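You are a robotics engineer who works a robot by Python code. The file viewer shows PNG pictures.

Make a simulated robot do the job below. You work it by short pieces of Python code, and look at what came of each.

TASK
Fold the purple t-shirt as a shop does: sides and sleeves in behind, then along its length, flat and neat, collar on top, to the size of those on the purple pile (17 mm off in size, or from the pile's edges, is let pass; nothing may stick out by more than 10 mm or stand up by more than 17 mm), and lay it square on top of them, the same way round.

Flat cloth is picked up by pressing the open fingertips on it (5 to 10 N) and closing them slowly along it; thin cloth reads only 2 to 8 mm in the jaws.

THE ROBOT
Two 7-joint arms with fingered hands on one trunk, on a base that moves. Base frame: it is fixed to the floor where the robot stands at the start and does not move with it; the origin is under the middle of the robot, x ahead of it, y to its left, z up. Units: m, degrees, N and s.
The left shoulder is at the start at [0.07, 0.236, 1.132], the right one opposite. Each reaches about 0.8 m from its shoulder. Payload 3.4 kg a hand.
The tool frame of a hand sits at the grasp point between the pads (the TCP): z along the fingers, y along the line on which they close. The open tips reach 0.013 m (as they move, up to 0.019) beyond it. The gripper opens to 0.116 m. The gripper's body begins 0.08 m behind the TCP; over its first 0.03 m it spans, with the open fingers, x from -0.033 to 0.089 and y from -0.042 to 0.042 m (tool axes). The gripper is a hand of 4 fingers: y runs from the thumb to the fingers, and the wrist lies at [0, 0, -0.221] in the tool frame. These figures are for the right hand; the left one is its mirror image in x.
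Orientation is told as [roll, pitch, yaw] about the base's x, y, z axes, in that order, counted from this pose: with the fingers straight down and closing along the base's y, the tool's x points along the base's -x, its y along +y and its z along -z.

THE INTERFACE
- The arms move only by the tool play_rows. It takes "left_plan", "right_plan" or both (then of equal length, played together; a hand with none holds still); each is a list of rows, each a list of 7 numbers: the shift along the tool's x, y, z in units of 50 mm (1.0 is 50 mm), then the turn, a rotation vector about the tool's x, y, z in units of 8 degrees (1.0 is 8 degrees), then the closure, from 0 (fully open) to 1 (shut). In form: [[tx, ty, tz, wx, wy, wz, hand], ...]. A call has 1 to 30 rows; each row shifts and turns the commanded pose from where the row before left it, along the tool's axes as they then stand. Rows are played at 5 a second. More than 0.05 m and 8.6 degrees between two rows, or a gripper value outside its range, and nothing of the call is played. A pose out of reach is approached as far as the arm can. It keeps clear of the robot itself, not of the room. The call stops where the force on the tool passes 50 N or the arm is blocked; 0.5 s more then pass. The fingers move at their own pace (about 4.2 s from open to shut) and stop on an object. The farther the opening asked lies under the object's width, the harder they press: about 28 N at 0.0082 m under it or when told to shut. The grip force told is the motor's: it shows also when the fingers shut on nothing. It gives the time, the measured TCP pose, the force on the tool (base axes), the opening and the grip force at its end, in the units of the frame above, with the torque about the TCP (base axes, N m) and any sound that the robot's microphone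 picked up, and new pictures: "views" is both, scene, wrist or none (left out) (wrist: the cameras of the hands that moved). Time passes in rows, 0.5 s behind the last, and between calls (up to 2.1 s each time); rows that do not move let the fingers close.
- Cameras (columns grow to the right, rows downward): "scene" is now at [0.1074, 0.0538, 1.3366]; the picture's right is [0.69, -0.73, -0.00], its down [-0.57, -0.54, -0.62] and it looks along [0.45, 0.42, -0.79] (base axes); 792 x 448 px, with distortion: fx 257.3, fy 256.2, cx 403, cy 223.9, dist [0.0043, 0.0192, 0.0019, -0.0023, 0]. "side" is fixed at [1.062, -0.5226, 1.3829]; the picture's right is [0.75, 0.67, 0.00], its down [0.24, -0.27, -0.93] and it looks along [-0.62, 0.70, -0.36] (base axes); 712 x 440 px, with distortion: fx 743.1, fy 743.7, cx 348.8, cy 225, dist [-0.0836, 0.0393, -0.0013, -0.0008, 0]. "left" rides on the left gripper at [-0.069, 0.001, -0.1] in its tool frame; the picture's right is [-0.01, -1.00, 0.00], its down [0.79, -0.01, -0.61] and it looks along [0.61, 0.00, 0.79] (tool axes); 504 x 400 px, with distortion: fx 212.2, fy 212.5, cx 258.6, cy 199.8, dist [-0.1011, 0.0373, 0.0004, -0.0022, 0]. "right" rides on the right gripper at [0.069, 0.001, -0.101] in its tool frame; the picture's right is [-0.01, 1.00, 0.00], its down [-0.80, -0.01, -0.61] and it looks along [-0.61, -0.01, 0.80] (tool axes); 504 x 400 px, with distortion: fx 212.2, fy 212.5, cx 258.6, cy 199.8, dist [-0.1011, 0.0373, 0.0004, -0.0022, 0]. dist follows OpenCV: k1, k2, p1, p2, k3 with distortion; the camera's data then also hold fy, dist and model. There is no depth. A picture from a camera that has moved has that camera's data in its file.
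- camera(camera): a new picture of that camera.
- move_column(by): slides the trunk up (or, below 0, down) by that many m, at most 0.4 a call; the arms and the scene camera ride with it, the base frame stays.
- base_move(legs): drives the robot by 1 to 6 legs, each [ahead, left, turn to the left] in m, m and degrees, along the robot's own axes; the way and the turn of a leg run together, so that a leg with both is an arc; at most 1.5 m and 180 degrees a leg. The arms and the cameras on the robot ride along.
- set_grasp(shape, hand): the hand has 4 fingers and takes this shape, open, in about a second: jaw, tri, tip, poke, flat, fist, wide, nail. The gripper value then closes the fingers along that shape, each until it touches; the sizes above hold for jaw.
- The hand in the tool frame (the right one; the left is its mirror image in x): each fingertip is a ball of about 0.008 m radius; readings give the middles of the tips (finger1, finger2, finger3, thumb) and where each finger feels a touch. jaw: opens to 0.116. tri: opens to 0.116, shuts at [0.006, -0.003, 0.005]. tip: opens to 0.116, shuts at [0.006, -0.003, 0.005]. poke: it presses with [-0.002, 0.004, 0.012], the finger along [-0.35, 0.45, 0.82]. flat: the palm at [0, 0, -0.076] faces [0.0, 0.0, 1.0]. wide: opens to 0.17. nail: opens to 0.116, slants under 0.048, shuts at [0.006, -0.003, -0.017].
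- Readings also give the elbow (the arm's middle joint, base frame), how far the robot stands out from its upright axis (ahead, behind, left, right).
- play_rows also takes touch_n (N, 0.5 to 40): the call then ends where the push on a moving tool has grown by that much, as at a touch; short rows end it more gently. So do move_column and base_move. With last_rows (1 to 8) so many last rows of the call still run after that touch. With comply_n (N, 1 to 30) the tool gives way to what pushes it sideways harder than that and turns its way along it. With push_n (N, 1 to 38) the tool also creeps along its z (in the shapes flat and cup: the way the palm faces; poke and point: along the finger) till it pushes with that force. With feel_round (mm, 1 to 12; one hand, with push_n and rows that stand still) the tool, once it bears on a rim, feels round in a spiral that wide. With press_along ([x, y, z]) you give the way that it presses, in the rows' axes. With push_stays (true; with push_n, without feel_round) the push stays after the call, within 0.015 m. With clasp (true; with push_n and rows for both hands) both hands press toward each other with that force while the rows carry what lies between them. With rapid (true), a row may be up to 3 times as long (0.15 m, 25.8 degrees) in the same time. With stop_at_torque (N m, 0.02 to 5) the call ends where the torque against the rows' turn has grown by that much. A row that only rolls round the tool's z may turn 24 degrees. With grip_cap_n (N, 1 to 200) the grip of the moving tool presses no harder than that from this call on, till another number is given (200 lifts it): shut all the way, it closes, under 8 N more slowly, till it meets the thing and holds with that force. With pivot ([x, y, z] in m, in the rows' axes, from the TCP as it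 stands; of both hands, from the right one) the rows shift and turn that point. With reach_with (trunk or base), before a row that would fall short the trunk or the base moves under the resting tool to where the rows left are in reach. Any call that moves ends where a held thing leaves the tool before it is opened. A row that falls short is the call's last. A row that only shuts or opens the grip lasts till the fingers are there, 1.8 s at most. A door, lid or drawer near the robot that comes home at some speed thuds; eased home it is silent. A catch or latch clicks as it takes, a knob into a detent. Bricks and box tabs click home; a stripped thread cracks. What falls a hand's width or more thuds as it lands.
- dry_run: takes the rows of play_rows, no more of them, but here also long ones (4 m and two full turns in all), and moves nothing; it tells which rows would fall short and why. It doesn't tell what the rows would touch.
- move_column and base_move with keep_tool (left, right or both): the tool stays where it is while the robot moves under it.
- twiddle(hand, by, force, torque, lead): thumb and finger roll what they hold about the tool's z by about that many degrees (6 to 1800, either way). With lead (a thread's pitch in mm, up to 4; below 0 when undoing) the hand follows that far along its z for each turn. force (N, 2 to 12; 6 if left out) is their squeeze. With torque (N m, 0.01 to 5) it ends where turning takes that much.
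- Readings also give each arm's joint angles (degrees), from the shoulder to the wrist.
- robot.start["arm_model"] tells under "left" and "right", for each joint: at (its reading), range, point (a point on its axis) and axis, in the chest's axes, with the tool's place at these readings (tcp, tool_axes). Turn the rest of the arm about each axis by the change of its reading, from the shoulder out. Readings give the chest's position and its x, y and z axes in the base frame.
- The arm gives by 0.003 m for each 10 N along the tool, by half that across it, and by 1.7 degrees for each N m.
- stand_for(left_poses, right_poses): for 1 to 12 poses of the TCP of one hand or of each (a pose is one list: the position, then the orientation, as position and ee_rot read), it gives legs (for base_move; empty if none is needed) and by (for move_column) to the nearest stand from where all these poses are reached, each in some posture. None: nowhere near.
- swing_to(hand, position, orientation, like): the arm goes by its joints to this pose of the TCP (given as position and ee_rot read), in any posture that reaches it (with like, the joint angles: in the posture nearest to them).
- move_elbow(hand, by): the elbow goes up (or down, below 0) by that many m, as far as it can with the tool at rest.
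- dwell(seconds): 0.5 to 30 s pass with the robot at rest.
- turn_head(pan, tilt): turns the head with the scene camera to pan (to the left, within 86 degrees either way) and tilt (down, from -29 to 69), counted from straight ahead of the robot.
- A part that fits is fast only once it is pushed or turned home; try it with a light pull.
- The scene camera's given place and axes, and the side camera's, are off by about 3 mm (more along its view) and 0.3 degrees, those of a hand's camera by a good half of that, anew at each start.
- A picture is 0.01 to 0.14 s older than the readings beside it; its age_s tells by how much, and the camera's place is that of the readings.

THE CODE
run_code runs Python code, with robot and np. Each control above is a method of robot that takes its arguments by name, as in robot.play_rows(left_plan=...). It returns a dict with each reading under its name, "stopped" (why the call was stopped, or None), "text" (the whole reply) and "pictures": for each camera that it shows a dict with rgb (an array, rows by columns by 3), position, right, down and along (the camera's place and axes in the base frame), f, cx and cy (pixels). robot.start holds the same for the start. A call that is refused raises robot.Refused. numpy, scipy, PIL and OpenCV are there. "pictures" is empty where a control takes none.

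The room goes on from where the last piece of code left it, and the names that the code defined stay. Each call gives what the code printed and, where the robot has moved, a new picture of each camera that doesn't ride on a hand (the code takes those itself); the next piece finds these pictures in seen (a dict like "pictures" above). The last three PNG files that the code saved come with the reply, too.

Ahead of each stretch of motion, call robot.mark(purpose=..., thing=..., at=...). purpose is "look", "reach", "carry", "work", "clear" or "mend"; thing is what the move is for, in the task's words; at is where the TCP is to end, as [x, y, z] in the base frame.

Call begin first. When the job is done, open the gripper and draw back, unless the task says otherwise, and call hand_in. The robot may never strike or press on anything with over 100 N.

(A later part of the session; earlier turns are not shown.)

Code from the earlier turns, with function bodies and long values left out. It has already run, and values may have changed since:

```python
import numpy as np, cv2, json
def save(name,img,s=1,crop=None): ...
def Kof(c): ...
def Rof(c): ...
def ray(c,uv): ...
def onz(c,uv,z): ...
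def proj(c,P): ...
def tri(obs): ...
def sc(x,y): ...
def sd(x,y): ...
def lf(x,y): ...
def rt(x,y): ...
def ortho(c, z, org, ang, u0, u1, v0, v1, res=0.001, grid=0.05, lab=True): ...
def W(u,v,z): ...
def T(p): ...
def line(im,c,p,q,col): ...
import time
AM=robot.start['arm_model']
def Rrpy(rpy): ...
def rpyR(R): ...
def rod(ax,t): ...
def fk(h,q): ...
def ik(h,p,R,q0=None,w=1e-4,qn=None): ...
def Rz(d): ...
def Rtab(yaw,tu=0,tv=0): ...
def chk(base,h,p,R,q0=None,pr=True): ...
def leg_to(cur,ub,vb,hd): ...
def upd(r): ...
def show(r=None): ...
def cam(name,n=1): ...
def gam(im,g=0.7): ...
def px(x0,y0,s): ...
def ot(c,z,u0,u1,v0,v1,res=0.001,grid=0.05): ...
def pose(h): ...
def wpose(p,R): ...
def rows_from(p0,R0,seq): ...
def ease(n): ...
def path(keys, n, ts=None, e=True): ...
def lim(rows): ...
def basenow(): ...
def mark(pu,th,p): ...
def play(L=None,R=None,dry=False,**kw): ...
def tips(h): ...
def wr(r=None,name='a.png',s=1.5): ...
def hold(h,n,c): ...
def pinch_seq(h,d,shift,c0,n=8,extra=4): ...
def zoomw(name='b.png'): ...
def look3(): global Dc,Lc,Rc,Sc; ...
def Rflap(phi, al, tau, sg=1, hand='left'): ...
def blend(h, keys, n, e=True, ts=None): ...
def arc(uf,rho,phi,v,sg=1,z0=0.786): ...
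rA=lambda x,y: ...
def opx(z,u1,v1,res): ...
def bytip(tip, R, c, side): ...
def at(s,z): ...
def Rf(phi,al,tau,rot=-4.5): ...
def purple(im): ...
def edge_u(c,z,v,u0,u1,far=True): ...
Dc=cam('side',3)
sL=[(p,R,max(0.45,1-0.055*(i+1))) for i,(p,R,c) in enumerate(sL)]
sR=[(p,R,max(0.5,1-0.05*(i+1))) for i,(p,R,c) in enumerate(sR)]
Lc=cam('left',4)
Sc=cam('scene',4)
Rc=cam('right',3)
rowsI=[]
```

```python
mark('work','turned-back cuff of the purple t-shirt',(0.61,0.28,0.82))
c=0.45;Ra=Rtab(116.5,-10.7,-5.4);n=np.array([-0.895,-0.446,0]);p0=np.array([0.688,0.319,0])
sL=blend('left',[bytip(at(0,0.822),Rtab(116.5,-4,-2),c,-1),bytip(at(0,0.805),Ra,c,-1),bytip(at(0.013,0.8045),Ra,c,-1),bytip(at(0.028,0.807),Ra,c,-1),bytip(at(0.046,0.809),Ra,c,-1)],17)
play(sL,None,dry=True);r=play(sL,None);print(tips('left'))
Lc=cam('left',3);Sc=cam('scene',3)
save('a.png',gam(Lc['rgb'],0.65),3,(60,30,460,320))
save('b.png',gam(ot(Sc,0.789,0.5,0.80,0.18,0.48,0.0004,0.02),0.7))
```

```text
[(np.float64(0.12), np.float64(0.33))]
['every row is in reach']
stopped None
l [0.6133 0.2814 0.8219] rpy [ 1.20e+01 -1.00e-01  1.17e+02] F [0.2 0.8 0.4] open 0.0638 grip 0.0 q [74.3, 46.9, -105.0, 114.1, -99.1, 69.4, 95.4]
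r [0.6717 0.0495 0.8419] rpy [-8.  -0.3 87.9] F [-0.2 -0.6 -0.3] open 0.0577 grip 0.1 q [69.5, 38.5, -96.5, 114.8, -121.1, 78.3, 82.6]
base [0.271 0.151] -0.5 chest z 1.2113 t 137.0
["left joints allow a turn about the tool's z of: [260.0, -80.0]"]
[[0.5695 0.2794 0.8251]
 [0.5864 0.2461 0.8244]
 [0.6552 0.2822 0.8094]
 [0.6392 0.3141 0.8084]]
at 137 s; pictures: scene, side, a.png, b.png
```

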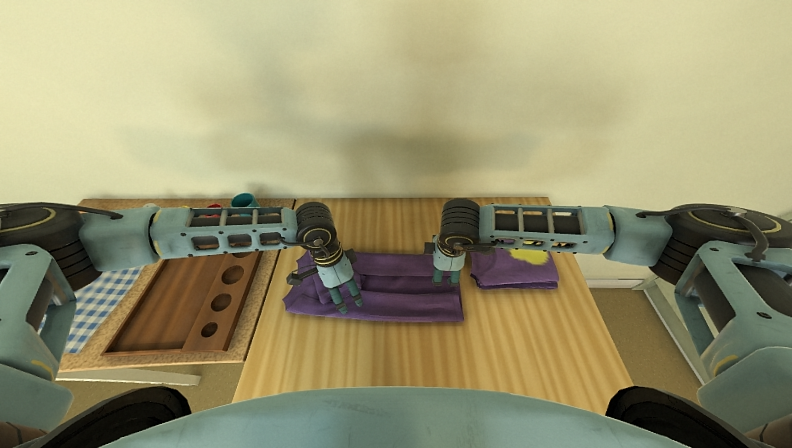

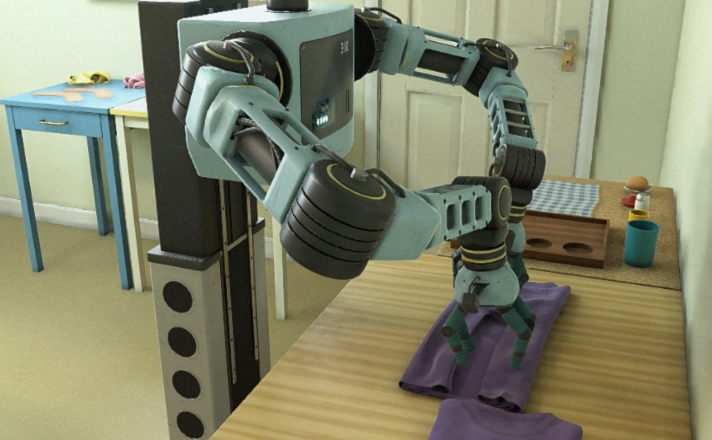

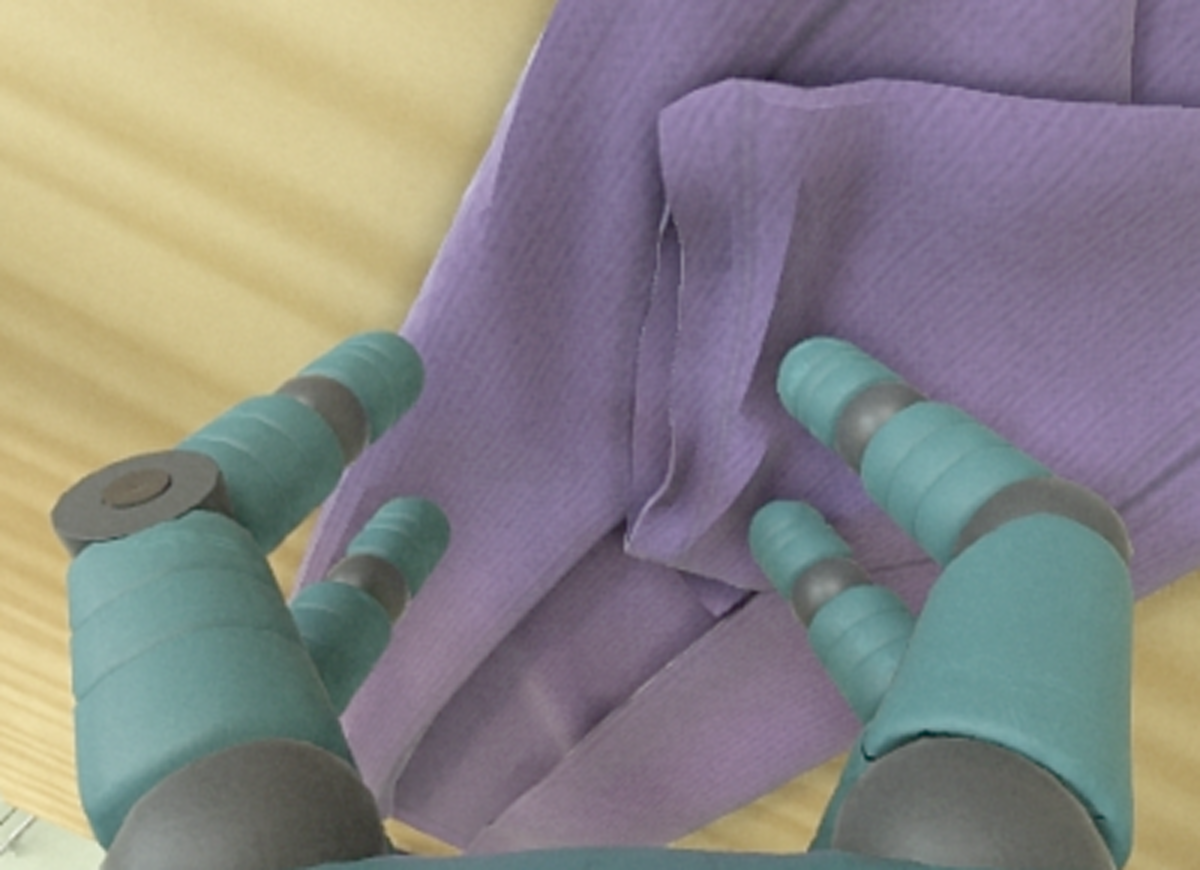

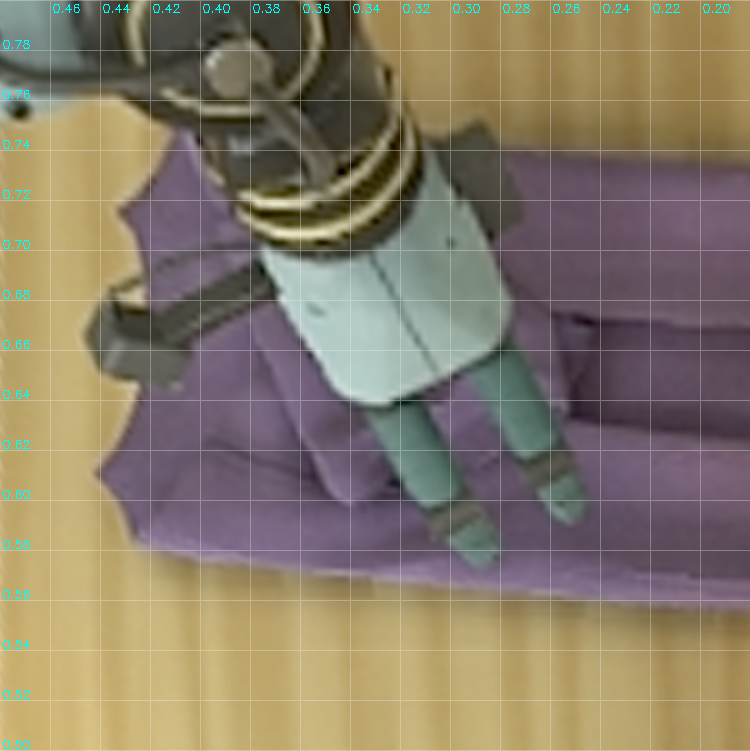

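```python
LEGS=np.array([[0.385,0.454],[0.38,-0.286]])
def clear(ub,vb,hd):
    R=Rz(-hd)[:2,:2];out=[]
    for L in LEGS:
        p=R@(L-[ub,vb]);c=np.array([-0.015,0]);h=np.array([0.245,0.25])-0.12
        q=np.abs(p-c)-h;out.append(np.linalg.norm(np.maximum(q,0))+min(q.max(),0)-0.12-0.025)
    col=0.358-(ub+max(-0.005*np.cos(np.radians(hd))+0.095*abs(np.sin(np.radians(hd))),0))
    return min(out),col
def marg(h,q):
    rg=np.array(AM[h]['range']);m=np.minimum(q-rg[:,0],rg[:,1]-q);m[3]=min(q[3]-20,rg[3,1]-q[3]);return m.min()
QL=np.array([60,20,-90,80,-110,80,120.]);QR=np.array([60,20,-90,80,-110,80,-30.])
def test(b,poses):
    w=1e9
    for h,p,R in poses:
        q,e,ea=chk(b,h,p,R,QL if h=='left' else QR,pr=False)
        w=min(w,marg(h,q) if e<0.002 else -e*1000)
        if w<-15: break
    return round(float(w),1)
Hp=[('left',(0.58,0.022,0.795),Rtab(180)),('right',(0.703,0.022,0.795),Rtab(180))]
Hr=lambda t:[('left',(0.602,0.386,0.82),Rtab(175,0,-t)),('right',(0.725,0.375,0.82),Rtab(175,0,-t))]
Xp=[('left',(0.587,0.24,0.80),Rtab(176)),('right',(0.71,0.23,0.80),Rtab(176))]
t0=time.time()
for b in [(0.271,0.151,0,0.08),(0.30,0.15,0,0.08),(0.32,0.16,0,0.08),(0.3,0.13,10,0.08),(0.3,0.11,15,0.08),(0.3,0.11,15,0.0),(0.3,0.09,20,0.08),(0.3,0.09,20,0.0),(0.29,0.06,25,0.0),(0.271,0.151,15,0.08),(0.271,0.151,25,0.08),(0.271,0.13,35,0.08)]:
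    print(b,np.round(clear(*b[:3]),3),test(b,Hp),test(b,Hr(0)),test(b,Hr(20)),test(b,Xp))
print(time.time()-t0)
```

```text
(0.271, 0.151, 0, 0.08) [0.028 0.087] 2.8 -34.9 -65.4 14.8
(0.3, 0.15, 0, 0.08) [0.029 0.058] 1.0 -29.3 -60.9 13.0
(0.32, 0.16, 0, 0.08) [0.019 0.038] 1.0 -21.3 -53.6 10.9
(0.3, 0.13, 10, 0.08) [0.032 0.046] 4.3 -13.0 -45.3 17.0
(0.3, 0.11, 15, 0.08) [0.045 0.038] 6.7 -9.5 -42.0 20.3
(0.3, 0.11, 15, 0.0) [0.045 0.038] 1.0 -2.7 -35.8 12.2
(0.3, 0.09, 20, 0.08) [0.061 0.03 ] 9.3 -6.2 -38.8 24.0
(0.3, 0.09, 20, 0.0) [0.061 0.03 ] 2.3 2.2 -32.1 16.7
(0.29, 0.06, 25, 0.0) [0.077 0.032] 6.1 1.0 -34.3 23.9
(0.271, 0.151, 15, 0.08) [0.01  0.067] -3.2 3.5 -29.4 19.2
(0.271, 0.151, 25, 0.08) [0.01  0.051] -21.8 25.9 -8.0 23.6
(0.271, 0.13, 35, 0.08) [0.038 0.037] -30.1 33.9 7.8 23.8
5.21343994140625
at 137 s; pictures: none, as the robot has not moved
```

```python
QL=np.array([60,20,-90,80,-110,80,0.]);QR=np.array([60,20,-90,80,-110,80,120.])
Xl=lambda t:[('left',(0.782,-0.228,0.835),Rtab(0,0,t)),('right',(0.659,-0.228,0.835),Rtab(0,0,t))]
Xs=[('left',(0.782,-0.03,1.05),Rtab(0)),('right',(0.659,-0.03,1.05),Rtab(0))]
Xs2=[('left',(0.782,0.03,1.0),Rtab(0)),('right',(0.659,0.03,1.0),Rtab(0))]
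for b in [(0.28,0.035,-20,0.08),(0.28,0.035,-30,0.08),(0.28,0.035,-30,0.0),(0.28,0.035,-40,0.08),(0.3,0.035,-30,0.03),(0.3,0.03,-20,0.03),(0.29,0.04,-35,0.03),(0.29,0.04,-40,0.03)]:
    print(b,np.round(clear(*b[:3]),3),test(b,Xs2),test(b,Xs),test(b,Xl(0)),test(b,Xl(15)),test(b,Xl(25)))
for yl in (180,172):
  sL=blend('left',[((0.595,0.20,0.86),Rtab(140),0.6),((0.582,0.08,0.85),Rtab(yl-8),0.69),((0.58,0.022,0.815),Rtab(yl),0.69)],20)
  sR=blend('right',[((0.70,0.04,0.86),Rtab(135),0.6),((0.705,0.028,0.85),Rtab(172),0.69),((0.703,0.022,0.815),Rtab(180),0.69)],20)
  play(sL,sR,dry=True)
```

```text
(0.28, 0.035, -20, 0.08) [0.021 0.05 ] 13.0 20.6 -11.4 -33.2 -48.2
(0.28, 0.035, -30, 0.08) [0.024 0.035] 3.4 14.1 18.9 -13.8 -28.5
(0.28, 0.035, -30, 0.0) [0.024 0.035] 3.0 13.3 26.8 -6.3 -21.0
(0.28, 0.035, -40, 0.08) [0.035 0.021] -19.9 1.2 26.4 13.0 -10.3
(0.3, 0.035, -30, 0.03) [0.016 0.015] 5.5 15.9 27.4 -3.8 -18.8
(0.3, 0.03, -20, 0.03) [0.013 0.03 ] 14.2 22.6 2.7 -22.0 -37.6
(0.29, 0.04, -35, 0.03) [0.028 0.018] -3.3 9.7 31.6 2.9 -13.6
(0.29, 0.04, -40, 0.03) [0.034 0.011] -15.2 3.4 30.6 23.4 -4.3
[(np.float64(0.51), np.float64(0.75)), (np.float64(0.12), np.float64(1.04))]
['every row is in reach', 'right fingertips at the last pose, as now bent (base frame): [[0.682, 0.24, 0.81], [0.646, 0.227, 0.81], [0.62, 0.296, 0.81], [0.655, 0.309, 0.81]]']
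[(np.float64(0.51), np.float64(0.56)), (np.float64(0.12), np.float64(1.04))]
['every row is in reach', 'right fingertips at the last pose, as now bent (base frame): [[0.682, 0.24, 0.81], [0.646, 0.227, 0.81], [0.62, 0.296, 0.81], [0.655, 0.309, 0.81]]']
at 137 s; pictures: scene, side
```

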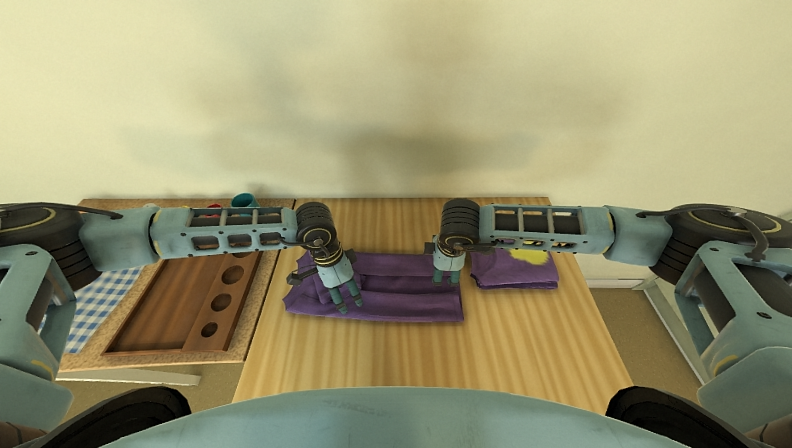

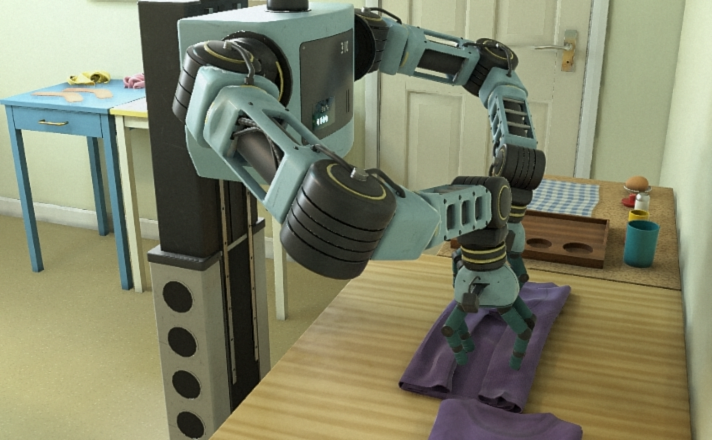

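```python
mark('reach','hem of the purple t-shirt',(0.58,0.03,0.797))
c=0.655
sL=blend('left',[((0.592,0.21,0.855),Rtab(140),0.58),((0.574,0.09,0.85),Rtab(171),c),((0.575,0.034,0.828),Rtab(179),c)],20)
sR=blend('right',[((0.70,0.045,0.855),Rtab(135),0.58),((0.709,0.038,0.848),Rtab(172),c),((0.707,0.034,0.828),Rtab(180),c)],20)
play(sL,sR,dry=True);r=play(sL,sR)
look3()
save('b.png',gam(Dc['rgb'],0.7),3,(300,130,700,440))
save('c.png',np.hstack([gam(ot(Lc,0.786,0.52,0.76,-0.06,0.14,0.0003,0.02),0.7),gam(ot(Rc,0.786,0.52,0.76,-0.06,0.14,0.0003,0.02),0.7)]))
```

```text
[(np.float64(0.52), np.float64(0.73)), (np.float64(0.1), np.float64(1.04))]
['every row is in reach', 'right fingertips at the last pose, as now bent (base frame): [[0.681, 0.253, 0.824], [0.645, 0.239, 0.823], [0.619, 0.308, 0.824], [0.655, 0.322, 0.824]]']
stopped None
l [0.5748 0.0342 0.8286] rpy [  0.    0.3 178.9] F [-0.1 -0.3  0.4] open 0.0415 grip 0.1 q [39.8, -4.9, -77.2, 90.6, -141.8, 102.2, 172.6]
r [0.7075 0.034  0.8288] rpy [  -0.2    0.  -179.9] F [-0.5  0.1  1.3] open 0.0409 grip 0.1 q [76.2, 34.9, -101.9, 99.7, -105.2, 72.6, -22.0]
base [0.271 0.151] -0.5 chest z 1.2116 t 142.4
["left joints allow a turn about the tool's z of: [360.0, 0.0]", "right joints allow a turn about the tool's z of: [200.0, -150.0]"]
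at 142 s; pictures: scene, side, a.png, b.png, c.png
```

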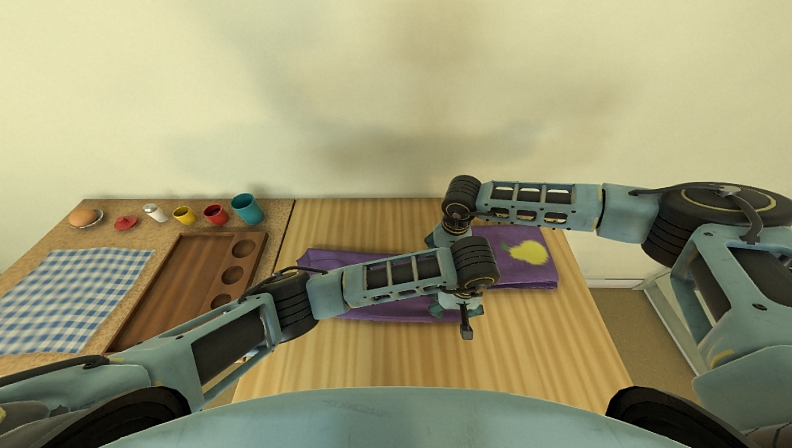

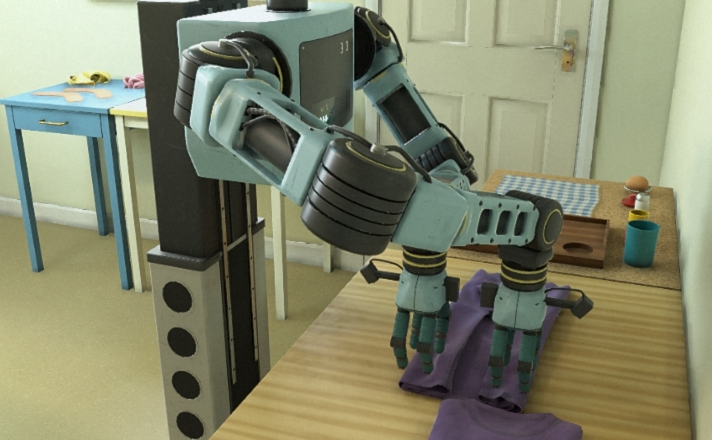

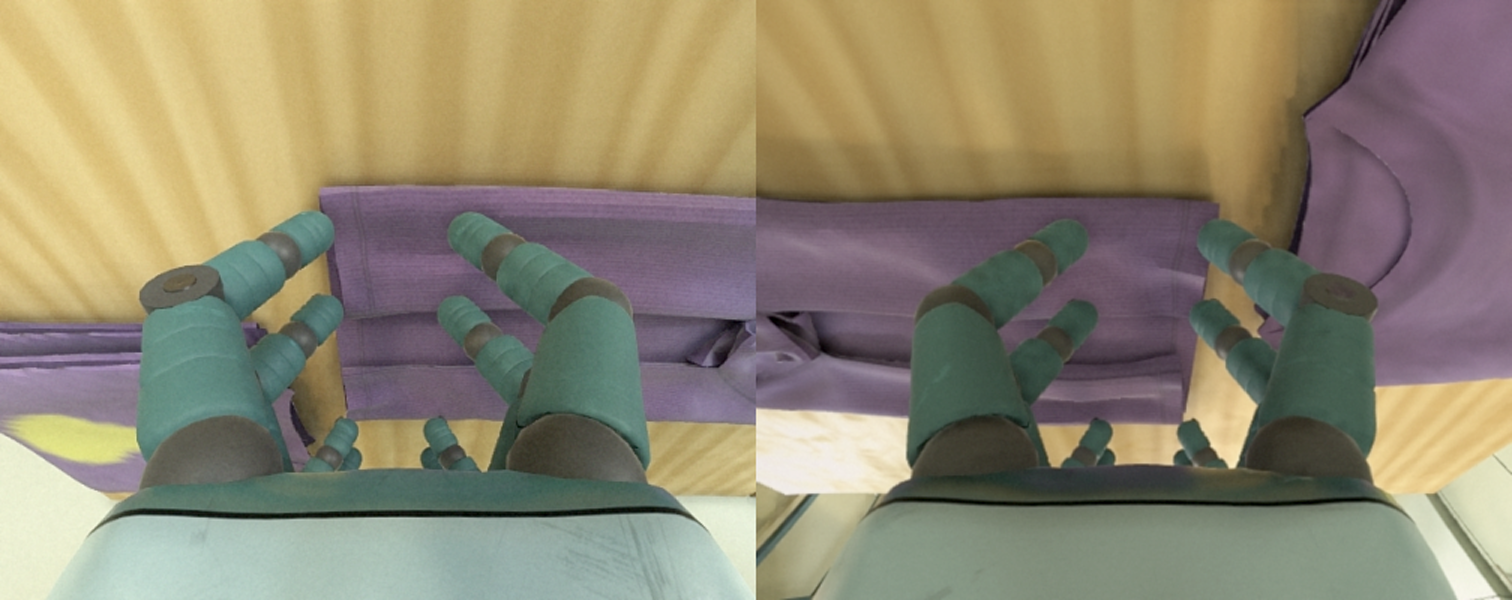

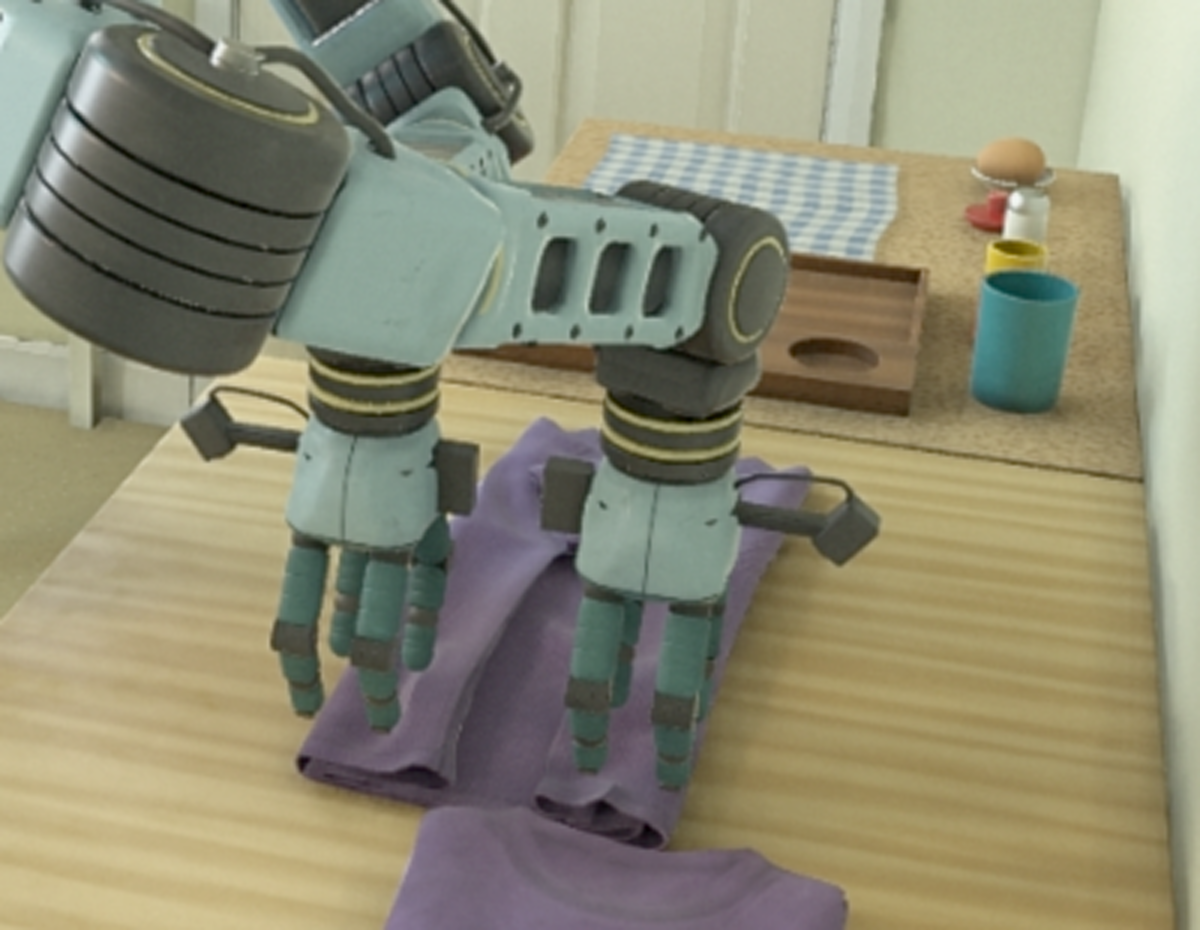

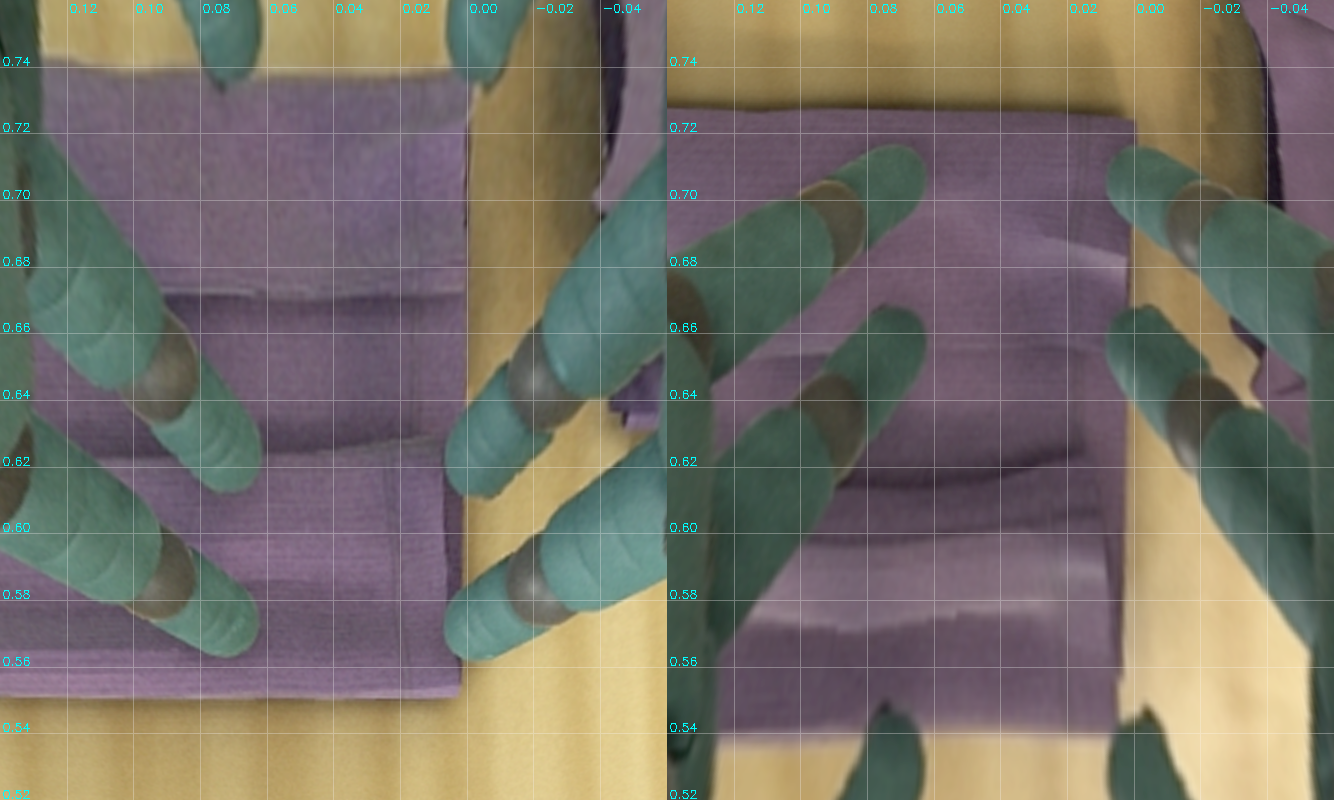

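```python
gl=(0.578,0.0305);gr=(0.700,0.029);Rl=Rtab(178);Rr=Rtab(180)
sL=blend('left',[((*gl,0.803),Rl,c)],6);sR=blend('right',[((*gr,0.803),Rr,c)],6)
play(sL,sR,dry=True);r=play(sL,sR)
zz=(0.800,0.7985,0.798,0.798,0.798,0.798,0.798)
r=play([(np.array([*gl,z]),Rl,c) for z in zz],[(np.array([*gr,z]),Rr,c) for z in zz],push_n=8,views='wrist');print(tips('left'),tips('right'))
wr(r,'b.png')
def pinch2(h,d,shift,c0,n=9,extra=4,lead=2):
    p,R=pose(h);d=np.array([d[0],d[1],0.]);s=[]
    for i in range(n+lead):
        s.append((p+d*shift*min(1,(i+1)/n),R,c0+(1-c0)*np.clip((i+1-lead)/n,0,1)))
    return s+[s[-1]]*extra
mark('work','hem of the purple t-shirt',(0.578,0.045,0.796))
r=play(pinch2('left',(0,1),0.015,c,lead=1),pinch2('right',(0,1),0.015,c,lead=1),push_n=8);print(tips('left'),tips('right'))
zoomw('a.png')
Dc=cam('side',2);save('c.png',gam(Dc['rgb'],0.7),7,(380,320,570,440))
```

```text
[(np.float64(0.11), np.float64(0.02)), (np.float64(0.11), np.float64(0.01))]
['every row is in reach', 'right fingertips at the last pose, as now bent (base frame): [[0.673, 0.254, 0.799], [0.637, 0.24, 0.799], [0.618, 0.293, 0.799], [0.653, 0.306, 0.799]]']
stopped None
l [0.5783 0.0304 0.8028] rpy [ -0.2   0.2 178.4] F [-0.4  0.3  1.1] open 0.0415 grip 0.1 q [39.0, -5.5, -78.7, 85.7, -142.8, 98.0, 170.6]
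r [0.6996 0.0289 0.8034] rpy [ 2.0e-01 -1.0e-01  1.8e+02] F [-0.5 -0.5  1.2] open 0.0409 grip 0.2 q [73.7, 34.8, -103.6, 98.9, -107.9, 70.3, -21.5]
base [0.271 0.151] -0.5 chest z 1.2116 t 144.1
["left joints allow a turn about the tool's z of: [360.0, -10.0]", "right joints allow a turn about the tool's z of: [200.0, -150.0]"]
stopped None
l [0.5777 0.0308 0.7968] rpy [ 1.000e-01 -2.000e-01  1.779e+02] F [0.8 0.4 8.7] open 0.0397 grip 0.1 q [38.8, -5.4, -78.9, 84.7, -142.6, 96.8, 169.6]
r [0.7    0.0293 0.7976] rpy [-2.000e-01  1.000e-01 -1.799e+02] F [ 0.4 -0.4  8.1] open 0.0406 grip 0.1 q [73.0, 34.6, -103.7, 97.9, -108.3, 69.3, -22.0]
base [0.271 0.151] -0.5 chest z 1.2116 t 146.1
["left joints allow a turn about the tool's z of: [360.0, -10.0]", "right joints allow a turn about the tool's z of: [200.0, -150.0]"]
[[0.5571 0.0035 0.7917]
 [0.5957 0.0011 0.7929]
 [0.5973 0.058  0.7912]
 [0.5607 0.0593 0.7918]] [[7.189e-01 7.000e-04 7.935e-01]
 [6.816e-01 1.800e-03 7.928e-01]
 [6.806e-01 5.740e-02 7.923e-01]
 [7.193e-01 5.720e-02 7.938e-01]]
stopped None
l [0.5773 0.0451 0.795 ] rpy [  0.5  -0.2 177.9] F [-0.5 -2.9  7.6] open 0.0142 grip 27.9 q [38.2, -1.9, -78.7, 88.5, -142.4, 96.8, 169.5]
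r [0.7    0.0438 0.7957] rpy [-1.000e-01  1.000e-01 -1.799e+02] F [-0.7 -2.6  7.7] open 0.0162 grip 28.0 q [72.5, 31.8, -103.5, 96.3, -108.4, 69.7, -20.8]
base [0.271 0.151] -0.5 chest z 1.2116 t 149.2
["left joints allow a turn about the tool's z of: [360.0, -10.0]", "right joints allow a turn about the tool's z of: [200.0, -150.0]"]
[[0.5584 0.0385 0.7935]
 [0.5961 0.0342 0.7927]
 [0.597  0.0521 0.7929]
 [0.559  0.0555 0.7935]] [[0.719  0.0379 0.7958]
 [0.681  0.0339 0.7937]
 [0.6812 0.0528 0.7929]
 [0.7189 0.0552 0.7934]]
at 150 s; pictures: scene, side, b.png, a.png, c.png
```

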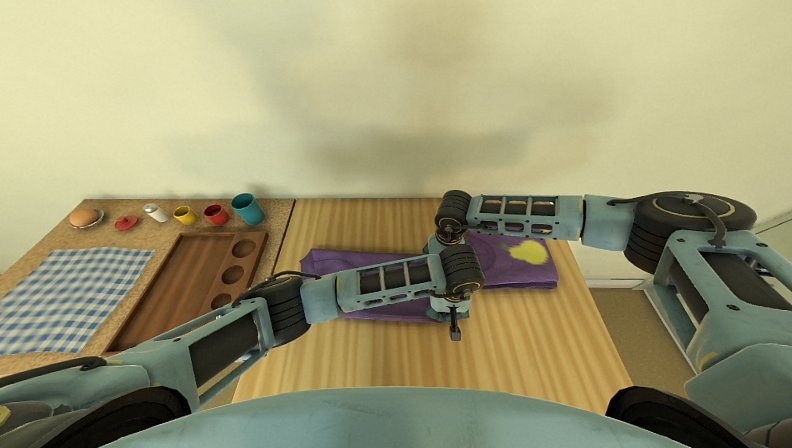

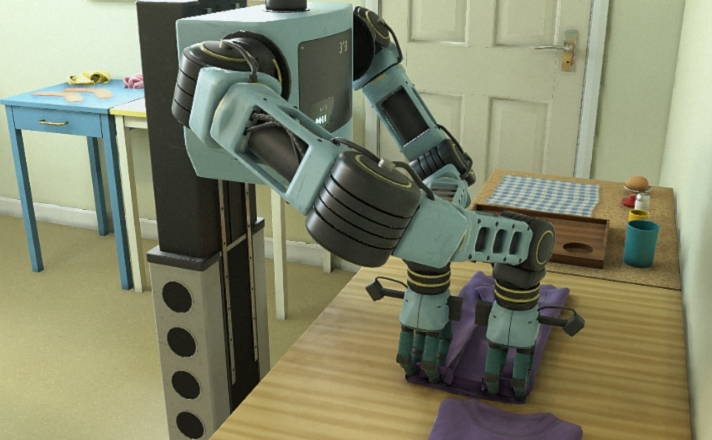

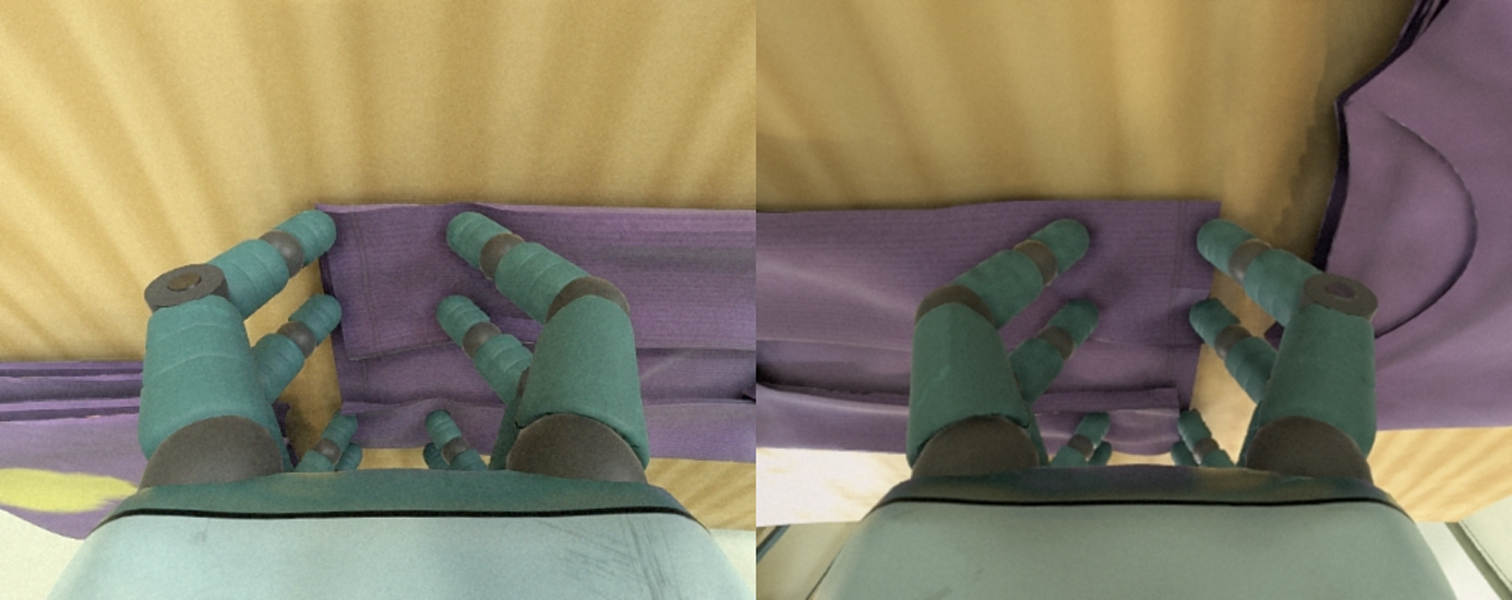

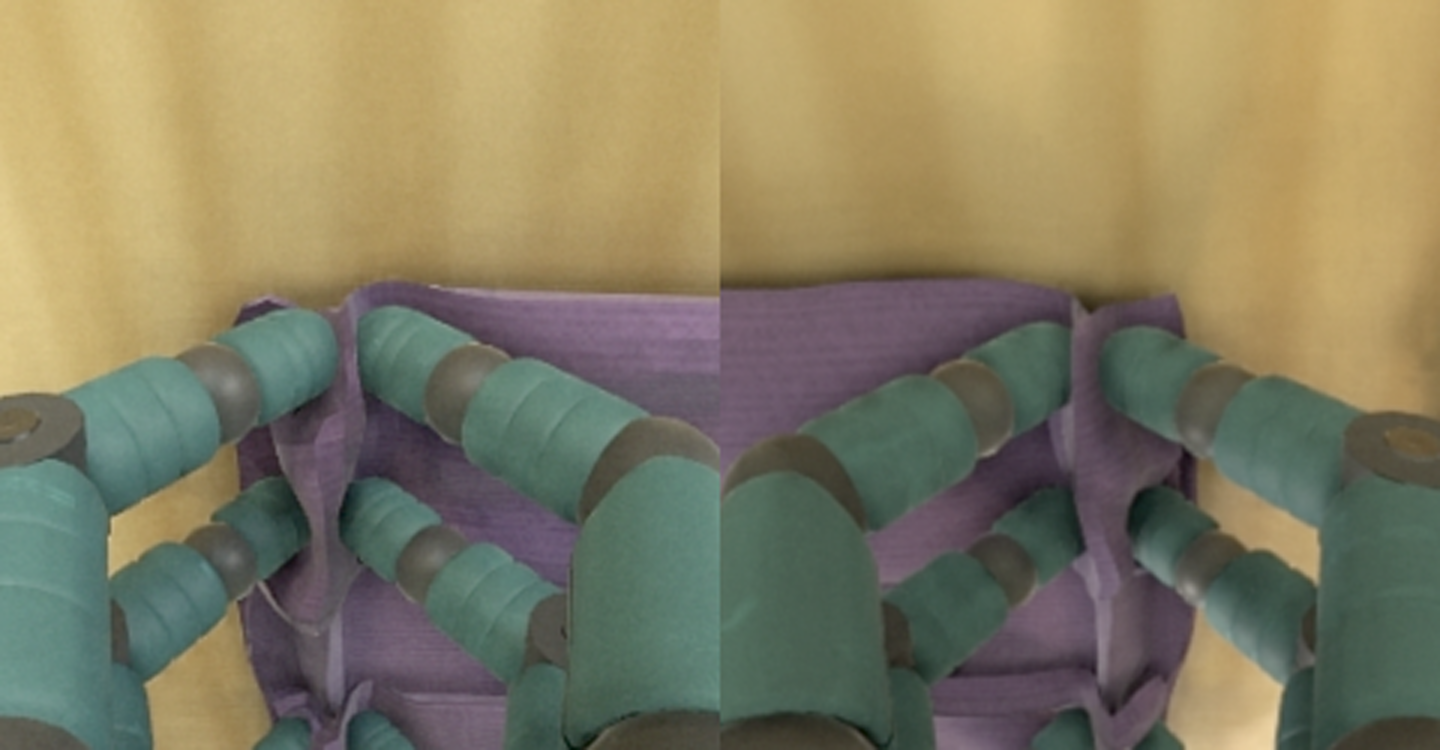

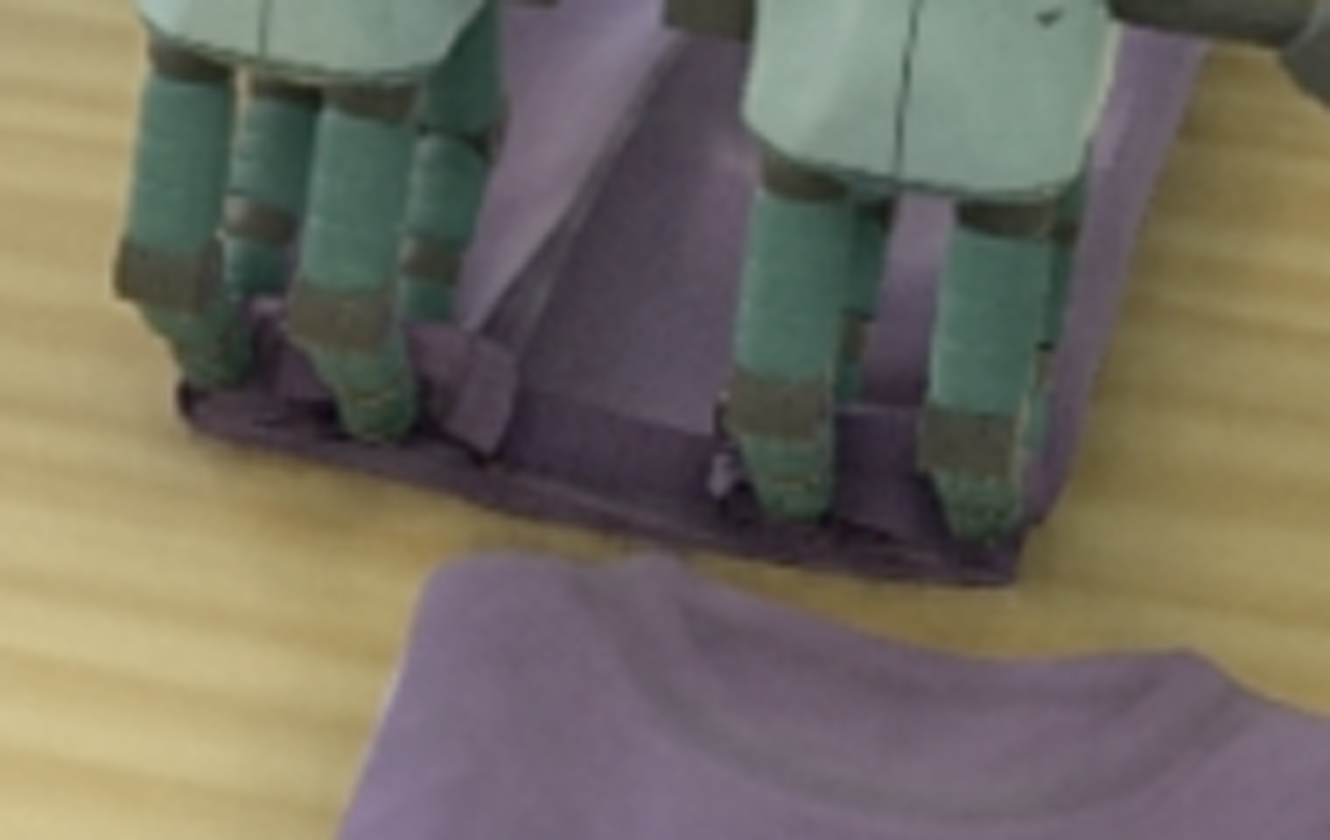

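```python
mark('work','hem of the purple t-shirt',(0.602,0.386,0.825))
keysH=[(0.058,0.825),(0.105,0.878),(0.160,0.925),(0.205,0.947)]
sL=blend('left',[((0.578+0.04*(v-0.045),v,z),Rtab(178-8*(v-0.045)),1) for v,z in keysH],20)
sR=blend('right',[((0.700+0.04*(v-0.045),v-0.001-0.025*(v-0.045),z),Rtab(180-14*(v-0.045)),1) for v,z in keysH],20)
play(sL,sR,dry=True);r=play(sL,sR)
look3()
save('b.png',gam(Dc['rgb'],0.7),4,(350,180,650,440))
save('c.png',gam(ot(Sc,0.788,0.50,0.82,-0.06,0.48,0.0004,0.02),0.75))
```

```text
[(np.float64(0.39), np.float64(0.01)), (np.float64(0.39), np.float64(0.02))]
['left hand would fall short: row 15 (row 15: joint 6, 7 at its end (1 is at the shoulder); short by 0.013 m and 0.0 degrees; another posture of the arm reaches the last pose; with reach_with the robot looks for a place from which the rows are in reach)', 'right fingertips at the last pose, as now bent (base frame): [[0.611, 0.436, 0.944], [0.576, 0.421, 0.942], [0.571, 0.439, 0.942], [0.606, 0.452, 0.942]]']
stopped None
l [0.5853 0.1594 0.9199] rpy [ 1.000e-01 -1.000e-01  1.766e+02] F [-0.5  0.4  0. ] open 0.0142 grip 28.2 q [44.5, 17.0, -66.0, 120.8, -126.6, 115.4, 172.6]
r [0.706  0.1652 0.9273] rpy [ 0.00e+00 -1.00e-01  1.78e+02] F [0.  0.1 0.5] open 0.0157 grip 27.9 q [83.0, 13.3, -92.9, 90.8, -96.9, 85.6, -10.4]
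base [0.271 0.151] -0.5 chest z 1.2111 t 153.8
['left hand out of reach, approached as far as the arm can: row 15 (row 15: joint 6, 7 at its end (1 is at the shoulder); short by 0.013 m and 0.0 degrees)', "left joints allow a turn about the tool's z of: [360.0, 0.0]", "right joints allow a turn about the tool's z of: [180.0, -160.0]"]
at 155 s; pictures: scene, side, a.png, b.png, c.png
```

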